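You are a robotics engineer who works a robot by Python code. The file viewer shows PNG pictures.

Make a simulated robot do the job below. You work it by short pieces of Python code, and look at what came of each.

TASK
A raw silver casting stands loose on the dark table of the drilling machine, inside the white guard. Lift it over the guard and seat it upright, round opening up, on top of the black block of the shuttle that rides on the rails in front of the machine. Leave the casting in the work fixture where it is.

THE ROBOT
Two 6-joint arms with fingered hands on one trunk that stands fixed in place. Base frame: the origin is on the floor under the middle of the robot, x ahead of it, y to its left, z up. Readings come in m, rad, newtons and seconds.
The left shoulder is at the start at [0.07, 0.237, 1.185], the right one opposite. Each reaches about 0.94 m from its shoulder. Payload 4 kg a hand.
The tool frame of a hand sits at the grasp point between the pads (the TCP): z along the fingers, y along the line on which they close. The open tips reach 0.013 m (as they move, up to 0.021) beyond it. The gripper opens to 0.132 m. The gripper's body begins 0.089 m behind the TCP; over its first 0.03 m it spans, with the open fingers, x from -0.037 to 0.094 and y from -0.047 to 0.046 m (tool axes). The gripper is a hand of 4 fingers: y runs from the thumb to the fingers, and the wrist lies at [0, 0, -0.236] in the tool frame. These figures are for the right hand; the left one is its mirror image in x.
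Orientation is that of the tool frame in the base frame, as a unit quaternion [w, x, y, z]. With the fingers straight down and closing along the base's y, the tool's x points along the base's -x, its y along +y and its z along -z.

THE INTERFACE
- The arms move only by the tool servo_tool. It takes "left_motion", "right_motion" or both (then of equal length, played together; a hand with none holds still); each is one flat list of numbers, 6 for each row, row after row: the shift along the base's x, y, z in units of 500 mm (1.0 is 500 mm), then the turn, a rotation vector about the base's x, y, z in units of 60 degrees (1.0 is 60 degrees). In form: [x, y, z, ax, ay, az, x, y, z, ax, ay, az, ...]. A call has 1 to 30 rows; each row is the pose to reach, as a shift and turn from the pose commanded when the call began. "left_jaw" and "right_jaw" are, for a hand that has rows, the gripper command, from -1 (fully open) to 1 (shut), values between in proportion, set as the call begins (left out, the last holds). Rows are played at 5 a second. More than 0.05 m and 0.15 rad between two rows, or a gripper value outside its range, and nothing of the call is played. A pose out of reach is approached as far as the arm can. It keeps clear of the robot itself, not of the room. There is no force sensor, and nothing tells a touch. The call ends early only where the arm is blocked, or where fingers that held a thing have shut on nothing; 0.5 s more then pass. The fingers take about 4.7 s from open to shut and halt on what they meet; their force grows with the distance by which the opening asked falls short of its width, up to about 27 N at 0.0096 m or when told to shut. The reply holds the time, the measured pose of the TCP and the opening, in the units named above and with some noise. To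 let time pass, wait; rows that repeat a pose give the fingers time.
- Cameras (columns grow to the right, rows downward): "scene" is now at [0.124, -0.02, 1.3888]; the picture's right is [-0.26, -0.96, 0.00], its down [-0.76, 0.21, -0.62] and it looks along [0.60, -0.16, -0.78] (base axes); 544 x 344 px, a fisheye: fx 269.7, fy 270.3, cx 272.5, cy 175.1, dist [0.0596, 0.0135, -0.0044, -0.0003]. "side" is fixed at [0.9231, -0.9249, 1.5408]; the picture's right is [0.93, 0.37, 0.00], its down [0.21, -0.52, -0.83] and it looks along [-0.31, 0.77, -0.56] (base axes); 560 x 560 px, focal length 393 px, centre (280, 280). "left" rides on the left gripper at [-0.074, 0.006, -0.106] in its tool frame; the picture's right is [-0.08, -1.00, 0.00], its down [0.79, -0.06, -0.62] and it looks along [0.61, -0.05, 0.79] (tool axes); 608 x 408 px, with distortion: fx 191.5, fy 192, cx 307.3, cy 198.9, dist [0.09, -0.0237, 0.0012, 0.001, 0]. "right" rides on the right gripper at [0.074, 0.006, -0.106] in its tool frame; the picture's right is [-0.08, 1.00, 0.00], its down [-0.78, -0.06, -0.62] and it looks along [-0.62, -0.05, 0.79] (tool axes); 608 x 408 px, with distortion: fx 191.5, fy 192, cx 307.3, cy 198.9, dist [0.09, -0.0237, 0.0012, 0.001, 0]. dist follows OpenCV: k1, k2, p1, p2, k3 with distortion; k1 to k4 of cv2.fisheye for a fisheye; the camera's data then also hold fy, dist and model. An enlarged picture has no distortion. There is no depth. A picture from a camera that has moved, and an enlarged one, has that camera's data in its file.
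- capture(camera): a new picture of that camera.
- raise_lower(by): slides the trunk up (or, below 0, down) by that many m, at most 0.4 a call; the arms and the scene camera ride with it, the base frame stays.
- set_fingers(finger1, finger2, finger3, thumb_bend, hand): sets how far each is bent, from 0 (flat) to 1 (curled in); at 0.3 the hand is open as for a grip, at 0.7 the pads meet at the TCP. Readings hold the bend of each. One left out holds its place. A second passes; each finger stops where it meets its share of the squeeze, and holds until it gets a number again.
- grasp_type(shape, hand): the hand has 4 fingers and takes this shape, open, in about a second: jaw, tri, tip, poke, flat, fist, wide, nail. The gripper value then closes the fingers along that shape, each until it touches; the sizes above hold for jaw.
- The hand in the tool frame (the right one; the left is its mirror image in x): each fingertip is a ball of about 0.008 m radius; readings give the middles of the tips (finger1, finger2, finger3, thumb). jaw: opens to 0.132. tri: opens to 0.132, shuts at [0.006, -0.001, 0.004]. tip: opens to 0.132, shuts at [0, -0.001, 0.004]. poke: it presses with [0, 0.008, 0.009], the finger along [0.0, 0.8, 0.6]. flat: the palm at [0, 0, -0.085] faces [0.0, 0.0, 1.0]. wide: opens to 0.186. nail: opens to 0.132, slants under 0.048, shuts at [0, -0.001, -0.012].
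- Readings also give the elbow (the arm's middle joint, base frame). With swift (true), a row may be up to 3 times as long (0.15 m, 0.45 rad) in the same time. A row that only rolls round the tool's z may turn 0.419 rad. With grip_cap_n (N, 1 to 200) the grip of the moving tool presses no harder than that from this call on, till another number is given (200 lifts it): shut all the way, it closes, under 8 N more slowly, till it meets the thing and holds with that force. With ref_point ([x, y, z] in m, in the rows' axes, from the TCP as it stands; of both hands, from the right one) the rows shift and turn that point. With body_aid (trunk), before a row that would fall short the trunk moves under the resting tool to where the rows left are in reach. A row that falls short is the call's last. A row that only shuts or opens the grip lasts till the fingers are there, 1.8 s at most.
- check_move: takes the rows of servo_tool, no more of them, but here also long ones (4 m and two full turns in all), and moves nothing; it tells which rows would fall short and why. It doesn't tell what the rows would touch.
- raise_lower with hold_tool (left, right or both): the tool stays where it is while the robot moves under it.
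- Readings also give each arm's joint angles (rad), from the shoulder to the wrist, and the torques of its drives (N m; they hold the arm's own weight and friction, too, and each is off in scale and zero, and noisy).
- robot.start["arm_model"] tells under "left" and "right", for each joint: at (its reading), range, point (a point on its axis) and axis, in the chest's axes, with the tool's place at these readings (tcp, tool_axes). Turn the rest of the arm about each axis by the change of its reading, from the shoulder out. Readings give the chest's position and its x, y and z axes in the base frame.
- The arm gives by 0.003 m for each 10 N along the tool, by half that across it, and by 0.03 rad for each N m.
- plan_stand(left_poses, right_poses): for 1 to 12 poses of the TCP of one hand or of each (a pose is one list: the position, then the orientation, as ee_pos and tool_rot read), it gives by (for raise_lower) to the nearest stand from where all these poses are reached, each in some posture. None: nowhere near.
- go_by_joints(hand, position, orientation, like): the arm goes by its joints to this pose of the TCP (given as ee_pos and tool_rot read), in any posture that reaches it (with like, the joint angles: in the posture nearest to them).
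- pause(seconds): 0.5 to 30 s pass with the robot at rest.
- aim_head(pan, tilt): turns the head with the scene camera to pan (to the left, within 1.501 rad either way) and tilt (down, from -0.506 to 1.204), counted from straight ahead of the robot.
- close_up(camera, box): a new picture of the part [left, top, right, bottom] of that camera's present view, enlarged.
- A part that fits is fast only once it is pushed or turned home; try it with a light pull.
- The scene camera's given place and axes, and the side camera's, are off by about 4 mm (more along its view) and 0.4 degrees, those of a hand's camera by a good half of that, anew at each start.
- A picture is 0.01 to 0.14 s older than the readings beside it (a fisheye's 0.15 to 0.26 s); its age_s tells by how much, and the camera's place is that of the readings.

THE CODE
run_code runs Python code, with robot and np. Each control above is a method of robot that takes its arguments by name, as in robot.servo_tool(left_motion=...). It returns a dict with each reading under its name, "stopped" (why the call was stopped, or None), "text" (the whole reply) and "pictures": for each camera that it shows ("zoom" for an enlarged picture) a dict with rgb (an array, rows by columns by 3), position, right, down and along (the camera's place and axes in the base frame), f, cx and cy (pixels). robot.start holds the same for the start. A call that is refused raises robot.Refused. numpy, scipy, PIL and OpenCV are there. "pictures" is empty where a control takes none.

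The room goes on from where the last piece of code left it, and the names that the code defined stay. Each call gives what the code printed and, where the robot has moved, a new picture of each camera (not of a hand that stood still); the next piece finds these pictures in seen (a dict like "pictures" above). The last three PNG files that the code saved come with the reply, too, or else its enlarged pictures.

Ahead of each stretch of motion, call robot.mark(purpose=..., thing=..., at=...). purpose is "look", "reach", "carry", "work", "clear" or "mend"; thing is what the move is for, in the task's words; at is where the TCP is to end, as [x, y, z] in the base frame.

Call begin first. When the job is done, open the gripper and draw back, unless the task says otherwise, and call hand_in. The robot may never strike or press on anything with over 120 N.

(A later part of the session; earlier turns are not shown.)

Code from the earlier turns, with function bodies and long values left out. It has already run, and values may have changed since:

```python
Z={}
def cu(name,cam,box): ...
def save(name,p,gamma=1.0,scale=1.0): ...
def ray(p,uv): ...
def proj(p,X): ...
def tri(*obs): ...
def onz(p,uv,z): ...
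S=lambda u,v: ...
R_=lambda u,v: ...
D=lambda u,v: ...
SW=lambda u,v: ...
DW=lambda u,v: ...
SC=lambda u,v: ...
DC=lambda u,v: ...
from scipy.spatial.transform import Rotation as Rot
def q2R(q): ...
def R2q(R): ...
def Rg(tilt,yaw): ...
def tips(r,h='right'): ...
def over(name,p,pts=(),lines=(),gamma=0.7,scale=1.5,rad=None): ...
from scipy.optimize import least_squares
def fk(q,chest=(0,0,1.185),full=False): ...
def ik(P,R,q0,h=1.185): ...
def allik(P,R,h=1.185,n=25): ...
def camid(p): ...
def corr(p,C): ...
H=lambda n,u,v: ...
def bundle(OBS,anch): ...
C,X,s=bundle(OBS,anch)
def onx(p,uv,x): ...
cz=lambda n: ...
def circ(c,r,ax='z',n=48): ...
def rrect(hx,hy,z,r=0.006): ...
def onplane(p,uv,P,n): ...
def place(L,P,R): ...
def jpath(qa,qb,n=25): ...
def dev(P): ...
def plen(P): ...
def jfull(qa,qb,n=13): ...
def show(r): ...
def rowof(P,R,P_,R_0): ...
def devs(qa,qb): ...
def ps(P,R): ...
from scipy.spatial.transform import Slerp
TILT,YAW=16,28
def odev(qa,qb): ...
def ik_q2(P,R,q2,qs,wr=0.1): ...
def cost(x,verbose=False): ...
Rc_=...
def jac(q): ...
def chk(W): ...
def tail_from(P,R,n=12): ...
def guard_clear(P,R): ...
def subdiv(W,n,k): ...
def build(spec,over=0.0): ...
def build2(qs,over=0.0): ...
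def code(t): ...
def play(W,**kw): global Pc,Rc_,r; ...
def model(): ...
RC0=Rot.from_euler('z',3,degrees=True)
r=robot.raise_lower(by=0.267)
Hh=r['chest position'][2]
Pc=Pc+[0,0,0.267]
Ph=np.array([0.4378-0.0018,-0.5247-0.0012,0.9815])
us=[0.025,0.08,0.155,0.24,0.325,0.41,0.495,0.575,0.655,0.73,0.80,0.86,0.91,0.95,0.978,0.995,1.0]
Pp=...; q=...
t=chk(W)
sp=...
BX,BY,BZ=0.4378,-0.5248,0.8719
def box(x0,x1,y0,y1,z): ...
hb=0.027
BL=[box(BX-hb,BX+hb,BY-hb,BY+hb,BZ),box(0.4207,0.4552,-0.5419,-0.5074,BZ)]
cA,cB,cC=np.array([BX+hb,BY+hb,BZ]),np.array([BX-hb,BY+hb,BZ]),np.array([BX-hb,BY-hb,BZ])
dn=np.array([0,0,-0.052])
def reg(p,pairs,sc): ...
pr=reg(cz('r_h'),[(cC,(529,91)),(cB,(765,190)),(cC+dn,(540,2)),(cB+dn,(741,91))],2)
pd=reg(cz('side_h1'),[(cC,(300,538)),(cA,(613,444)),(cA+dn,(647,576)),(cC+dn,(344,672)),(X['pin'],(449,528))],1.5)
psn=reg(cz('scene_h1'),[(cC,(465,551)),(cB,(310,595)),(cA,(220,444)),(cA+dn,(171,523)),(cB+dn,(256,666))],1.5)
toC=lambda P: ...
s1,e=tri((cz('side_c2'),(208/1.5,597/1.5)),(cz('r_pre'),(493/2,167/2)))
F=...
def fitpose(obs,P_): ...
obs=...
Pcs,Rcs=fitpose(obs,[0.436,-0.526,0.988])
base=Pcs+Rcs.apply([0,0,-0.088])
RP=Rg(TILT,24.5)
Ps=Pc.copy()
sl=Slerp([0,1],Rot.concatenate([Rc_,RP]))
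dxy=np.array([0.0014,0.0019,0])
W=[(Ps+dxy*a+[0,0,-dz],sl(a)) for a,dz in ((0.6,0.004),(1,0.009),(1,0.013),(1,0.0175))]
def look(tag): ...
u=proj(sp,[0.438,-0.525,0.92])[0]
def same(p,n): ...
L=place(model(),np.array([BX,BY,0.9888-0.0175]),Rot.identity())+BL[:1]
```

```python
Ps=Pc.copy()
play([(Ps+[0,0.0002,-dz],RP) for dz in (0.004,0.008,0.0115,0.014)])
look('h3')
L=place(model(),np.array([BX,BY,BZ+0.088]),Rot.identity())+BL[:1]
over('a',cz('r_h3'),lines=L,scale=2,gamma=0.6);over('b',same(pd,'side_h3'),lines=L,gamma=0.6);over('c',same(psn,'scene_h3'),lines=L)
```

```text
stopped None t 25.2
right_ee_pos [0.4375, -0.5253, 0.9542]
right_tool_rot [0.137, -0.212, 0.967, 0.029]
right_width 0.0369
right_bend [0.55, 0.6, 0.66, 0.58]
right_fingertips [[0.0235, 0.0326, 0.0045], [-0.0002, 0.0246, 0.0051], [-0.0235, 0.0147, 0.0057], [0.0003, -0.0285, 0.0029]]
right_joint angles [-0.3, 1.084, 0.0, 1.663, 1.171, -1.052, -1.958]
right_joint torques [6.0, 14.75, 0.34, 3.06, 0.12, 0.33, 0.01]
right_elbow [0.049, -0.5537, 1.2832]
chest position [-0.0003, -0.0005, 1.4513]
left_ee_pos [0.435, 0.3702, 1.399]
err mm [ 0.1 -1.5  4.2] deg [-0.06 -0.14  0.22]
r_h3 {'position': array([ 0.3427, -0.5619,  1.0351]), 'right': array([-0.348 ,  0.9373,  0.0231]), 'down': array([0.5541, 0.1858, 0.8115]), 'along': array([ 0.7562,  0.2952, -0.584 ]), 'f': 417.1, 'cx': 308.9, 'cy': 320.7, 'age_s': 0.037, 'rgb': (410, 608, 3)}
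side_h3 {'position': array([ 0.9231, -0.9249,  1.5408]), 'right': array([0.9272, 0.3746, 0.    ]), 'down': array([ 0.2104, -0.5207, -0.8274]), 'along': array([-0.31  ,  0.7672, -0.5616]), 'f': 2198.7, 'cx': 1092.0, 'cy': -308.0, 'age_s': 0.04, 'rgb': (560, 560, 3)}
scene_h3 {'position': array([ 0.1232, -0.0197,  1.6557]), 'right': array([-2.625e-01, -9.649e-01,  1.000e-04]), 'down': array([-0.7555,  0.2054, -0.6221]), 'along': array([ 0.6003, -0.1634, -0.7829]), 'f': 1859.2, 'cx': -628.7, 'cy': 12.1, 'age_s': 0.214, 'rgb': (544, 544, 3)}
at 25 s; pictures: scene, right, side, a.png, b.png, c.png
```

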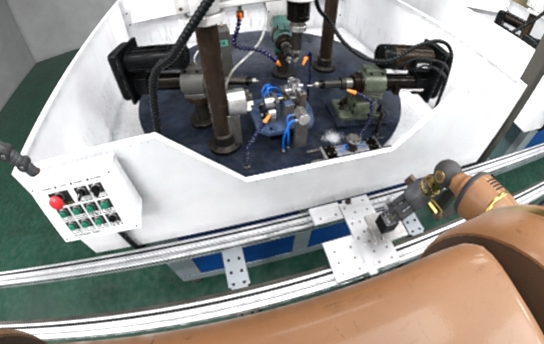

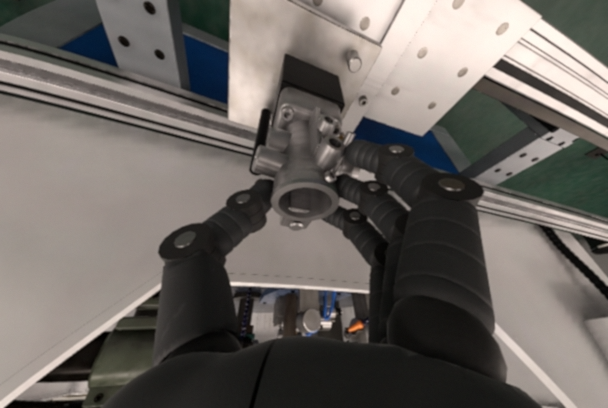

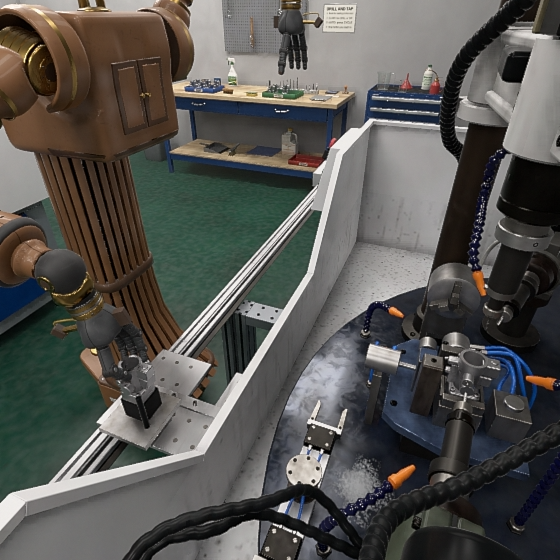

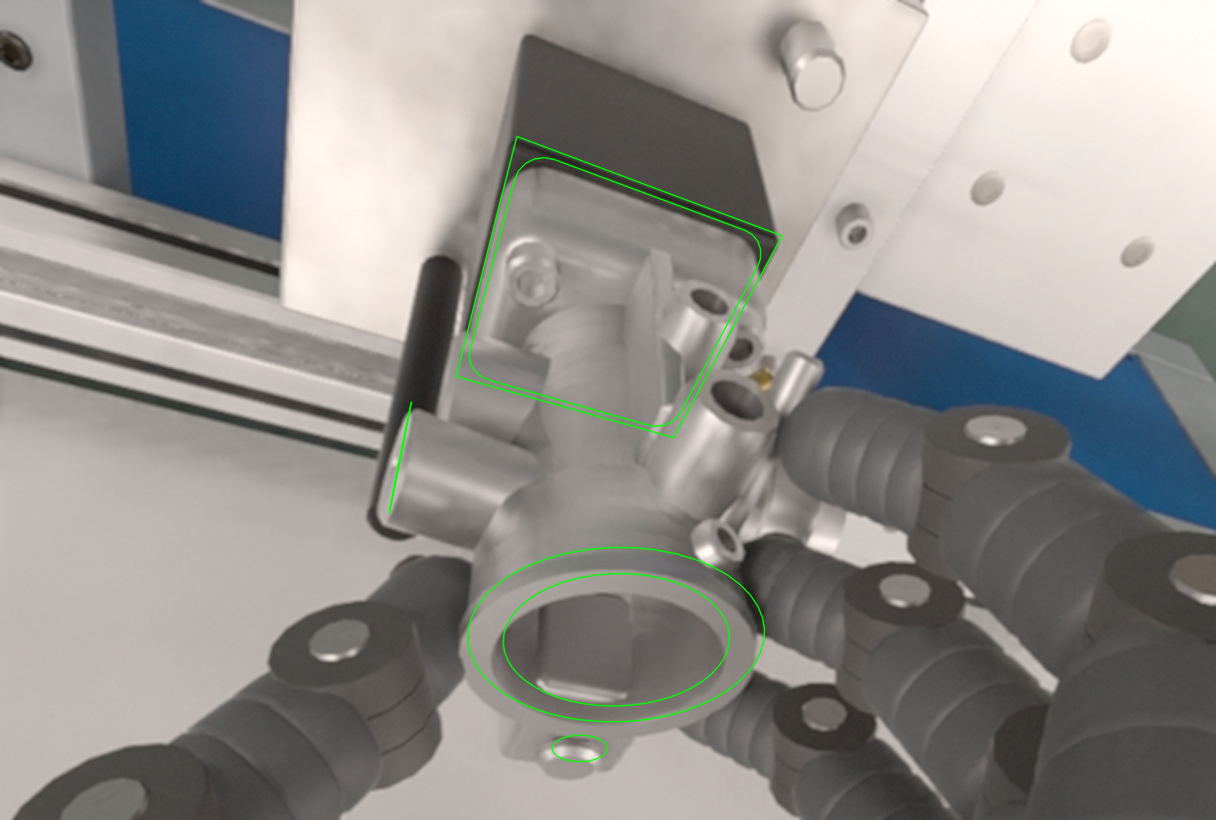

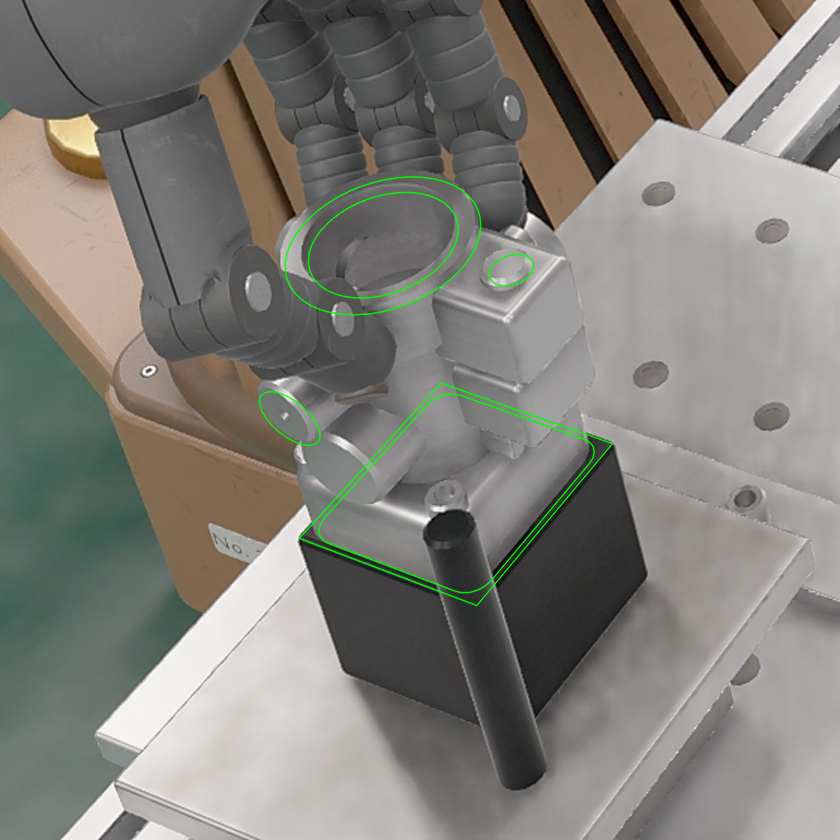

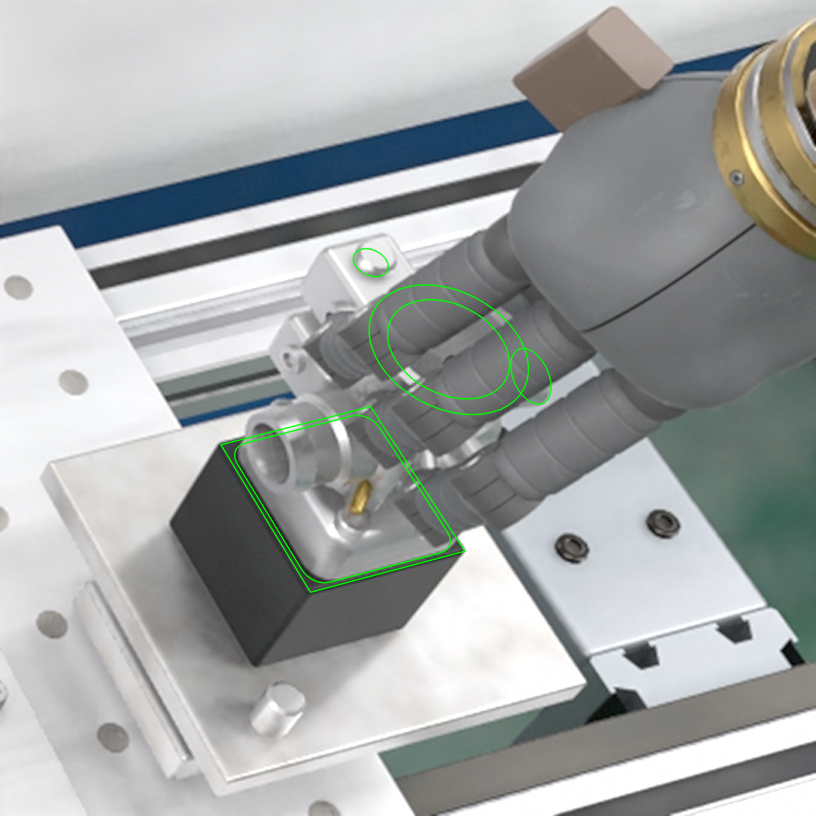

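```python
Pe=np.array([0.46,-0.475,1.085]);Pr=np.array([0.4375,-0.5243,0.9535])
W2=[(Pr+[0,0,0.008],RP),(Pr+[0,0,0.024],Rg(15,24.5)),(Pr+[0,0.001,0.046],Rg(12.5,24)),(Pr+[0.004,0.009,0.072],Rg(9,23)),(Pr+[0.012,0.025,0.10],Rg(6,22)),(Pr+[0.019,0.041,0.121],Rg(4,21)),(Pe,Rg(3,20.5))]
q=np.array(r['right_joint angles'])
for P,R in W2:
    q,e=ik(P,R,q,Hh);print(P.round(3),q.round(2),round(e,4))
t=chk(W2);print(t)
if t.startswith('every'):
    robot.mark(purpose='clear',thing='raw silver casting',at=Pe.tolist())
    play([(Pr,RP),(Pr,RP)],right_jaw=-0.25)
    if r['right_width']<0.07: r=robot.pause(seconds=0.8);print(r['right_width'])
    if r['right_width']>0.07: play(W2)
    cu('side_e','side',[85,335,185,435]);cu('scene_e','scene',[int(u[0]-32),int(u[1]-32),int(u[0]+32),int(u[1]+32)])
    rp=robot.capture(camera='right')['pictures']['right'];v=proj(rp,[BX,BY,0.91])[0];cu('r_e','right',[int(v[0]-55),max(0,int(v[1]-55)),int(v[0]+55),int(v[1]+55)])
    over('a',cz('r_e'),lines=L,scale=2,gamma=0.6);over('b',same(pd,'side_e'),lines=L,gamma=0.6);over('c',same(psn,'scene_e'),lines=L)
```

```text
[ 0.438 -0.524  0.962] [-0.31  1.11  0.    1.68  1.18 -1.05 -1.93] 0.0
[ 0.438 -0.524  0.978] [-0.32  1.16  0.    1.71  1.21 -1.06 -1.9 ] 0.0
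[ 0.438 -0.523  1.   ] [-0.31  1.21  0.    1.75  1.23 -1.12 -1.84] 0.0
[ 0.442 -0.515  1.026] [-0.22  1.2   0.    1.79  1.19 -1.28 -1.77] 0.0
[ 0.45  -0.499  1.054] [-0.09  1.12  0.    1.83  1.13 -1.49 -1.73] 0.0
[ 0.456 -0.483  1.074] [ 0.02  1.04  0.    1.85  1.07 -1.66 -1.69] 0.0
[ 0.46  -0.475  1.085] [ 0.08  0.99  0.    1.86  1.03 -1.75 -1.68] 0.0
every row is in reach
stopped None t 26.0
right_ee_pos [0.4377, -0.5253, 0.954]
right_tool_rot [0.137, -0.211, 0.967, 0.03]
right_width 0.0449
right_bend [0.52, 0.57, 0.63, 0.55]
right_fingertips [[0.0235, 0.0388, 0.0045], [0.0, 0.0291, 0.0053], [-0.0234, 0.0195, 0.005], [0.0002, -0.0325, 0.0032]]
right_joint angles [-0.302, 1.087, 0.0, 1.667, 1.171, -1.051, -1.953]
right_joint torques [8.14, 15.75, 0.29, 2.97, 0.0, 0.13, -0.08]
right_elbow [0.0517, -0.5514, 1.2826]
chest position [0.0003, -0.0005, 1.4518]
left_ee_pos [0.4358, 0.3706, 1.3979]
err mm [ 0.2 -1.   0.5] deg [ 0.06 -0.11  0.12]
0.0806
stopped None t 29.1
right_ee_pos [0.4598, -0.4757, 1.0846]
right_tool_rot [0.027, -0.178, 0.984, 0.003]
right_width 0.081
right_bend [0.45, 0.45, 0.45, 0.46]
right_fingertips [[0.0222, 0.0488, 0.0051], [-0.0001, 0.0484, 0.0052], [-0.024, 0.0491, 0.0047], [-0.0002, -0.0511, 0.0023]]
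right_joint angles [0.07, 0.997, 0.0, 1.869, 1.037, -1.745, -1.672]
right_joint torques [11.1, 14.51, 0.27, 3.85, -0.08, 0.04, -0.09]
right_elbow [0.1137, -0.5382, 1.263]
chest position [0.0004, -0.0002, 1.4518]
left_ee_pos [0.4358, 0.3709, 1.3978]
err mm [-0.2 -0.7 -0.4] deg [-0.16 -0.17  0.  ]
side_e {'position': array([ 0.9231, -0.9249,  1.5408]), 'right': array([0.9272, 0.3746, 0.    ]), 'down': array([ 0.2104, -0.5207, -0.8274]), 'along': array([-0.31  ,  0.7672, -0.5616]), 'f': 2198.7, 'cx': 1092.0, 'cy': -308.0, 'age_s': 0.014, 'rgb': (560, 560, 3)}
scene_e {'position': array([ 0.1243, -0.0199,  1.6555]), 'right': array([-2.625e-01, -9.649e-01,  2.000e-04]), 'down': array([-0.7559,  0.2055, -0.6216]), 'along': array([ 0.5997, -0.1633, -0.7833]), 'f': 1859.2, 'cx': -628.7, 'cy': 12.1, 'age_s': 0.221, 'rgb': (544, 544, 3)}
r_e {'position': array([ 0.3819, -0.4975,  1.1857]), 'right': array([-0.2778,  0.9606,  0.0014]), 'down': array([0.7245, 0.2085, 0.6571]), 'along': array([ 0.6309,  0.1835, -0.7539]), 'f': 765.4, 'cx': 441.1, 'cy': 669.8, 'age_s': 0.044, 'rgb': (410, 608, 3)}
at 29 s; pictures: scene, right, side, a.png, b.png, c.png
```

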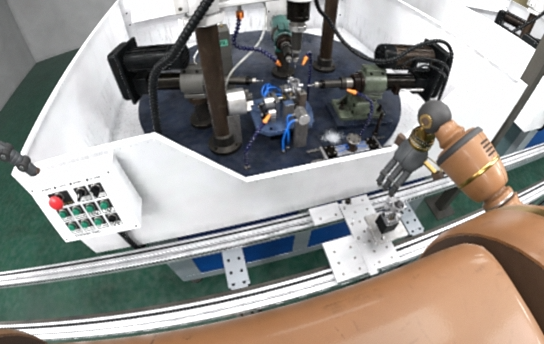

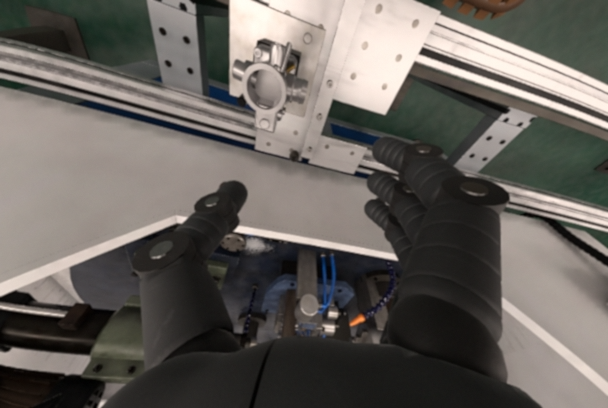

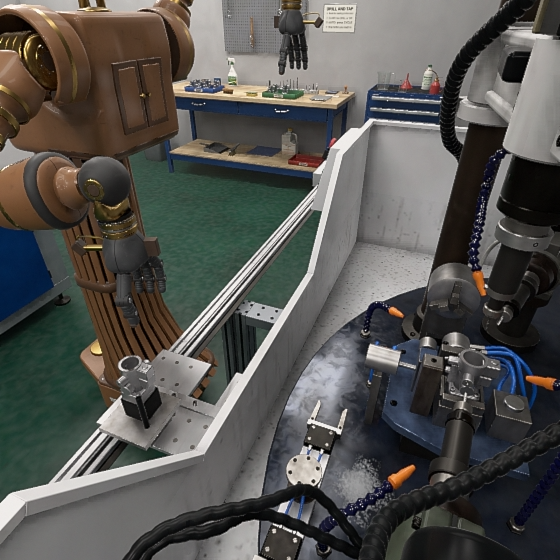

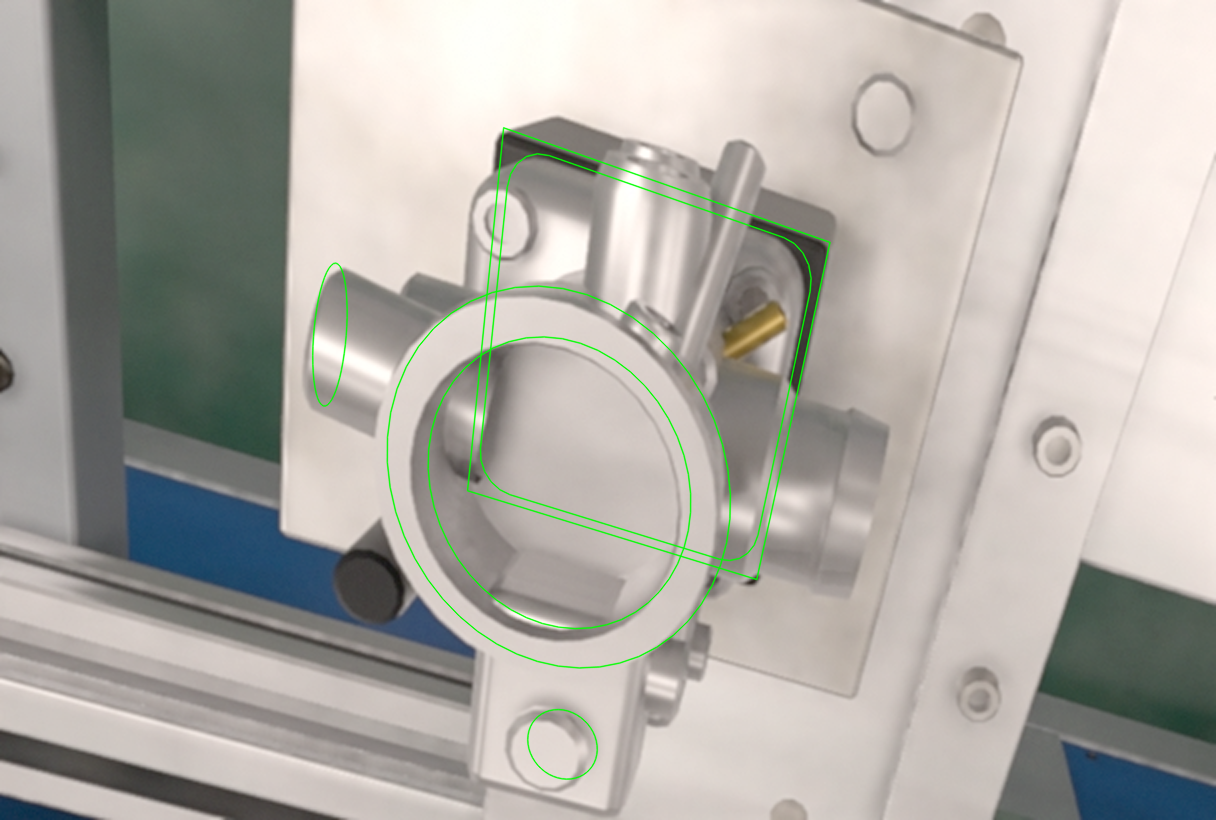

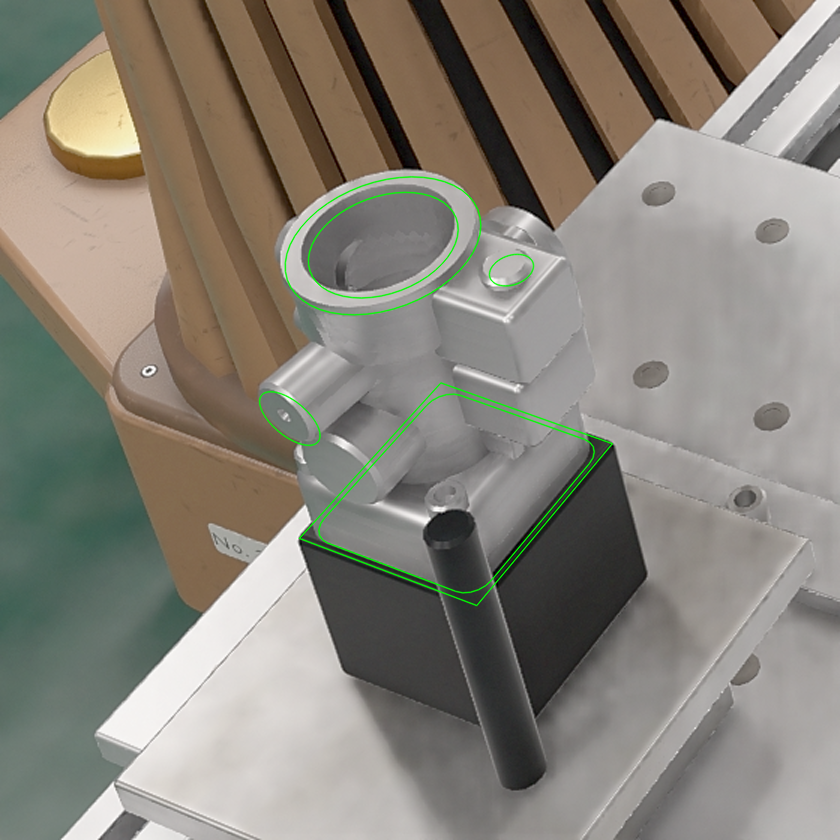

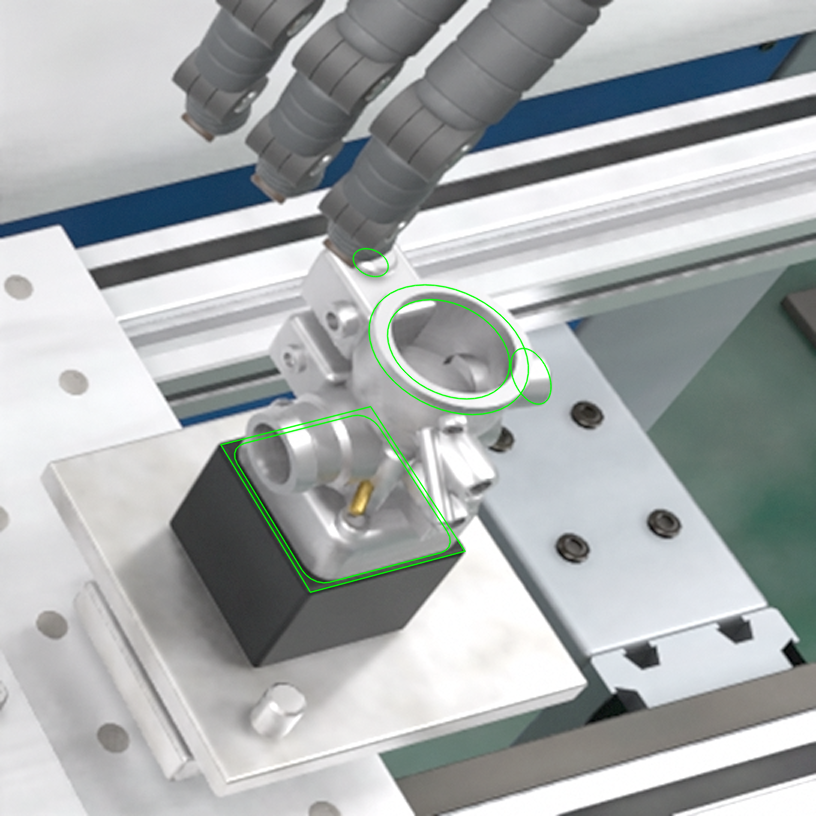

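Request:
hand_in()

```text
Handed in.
```

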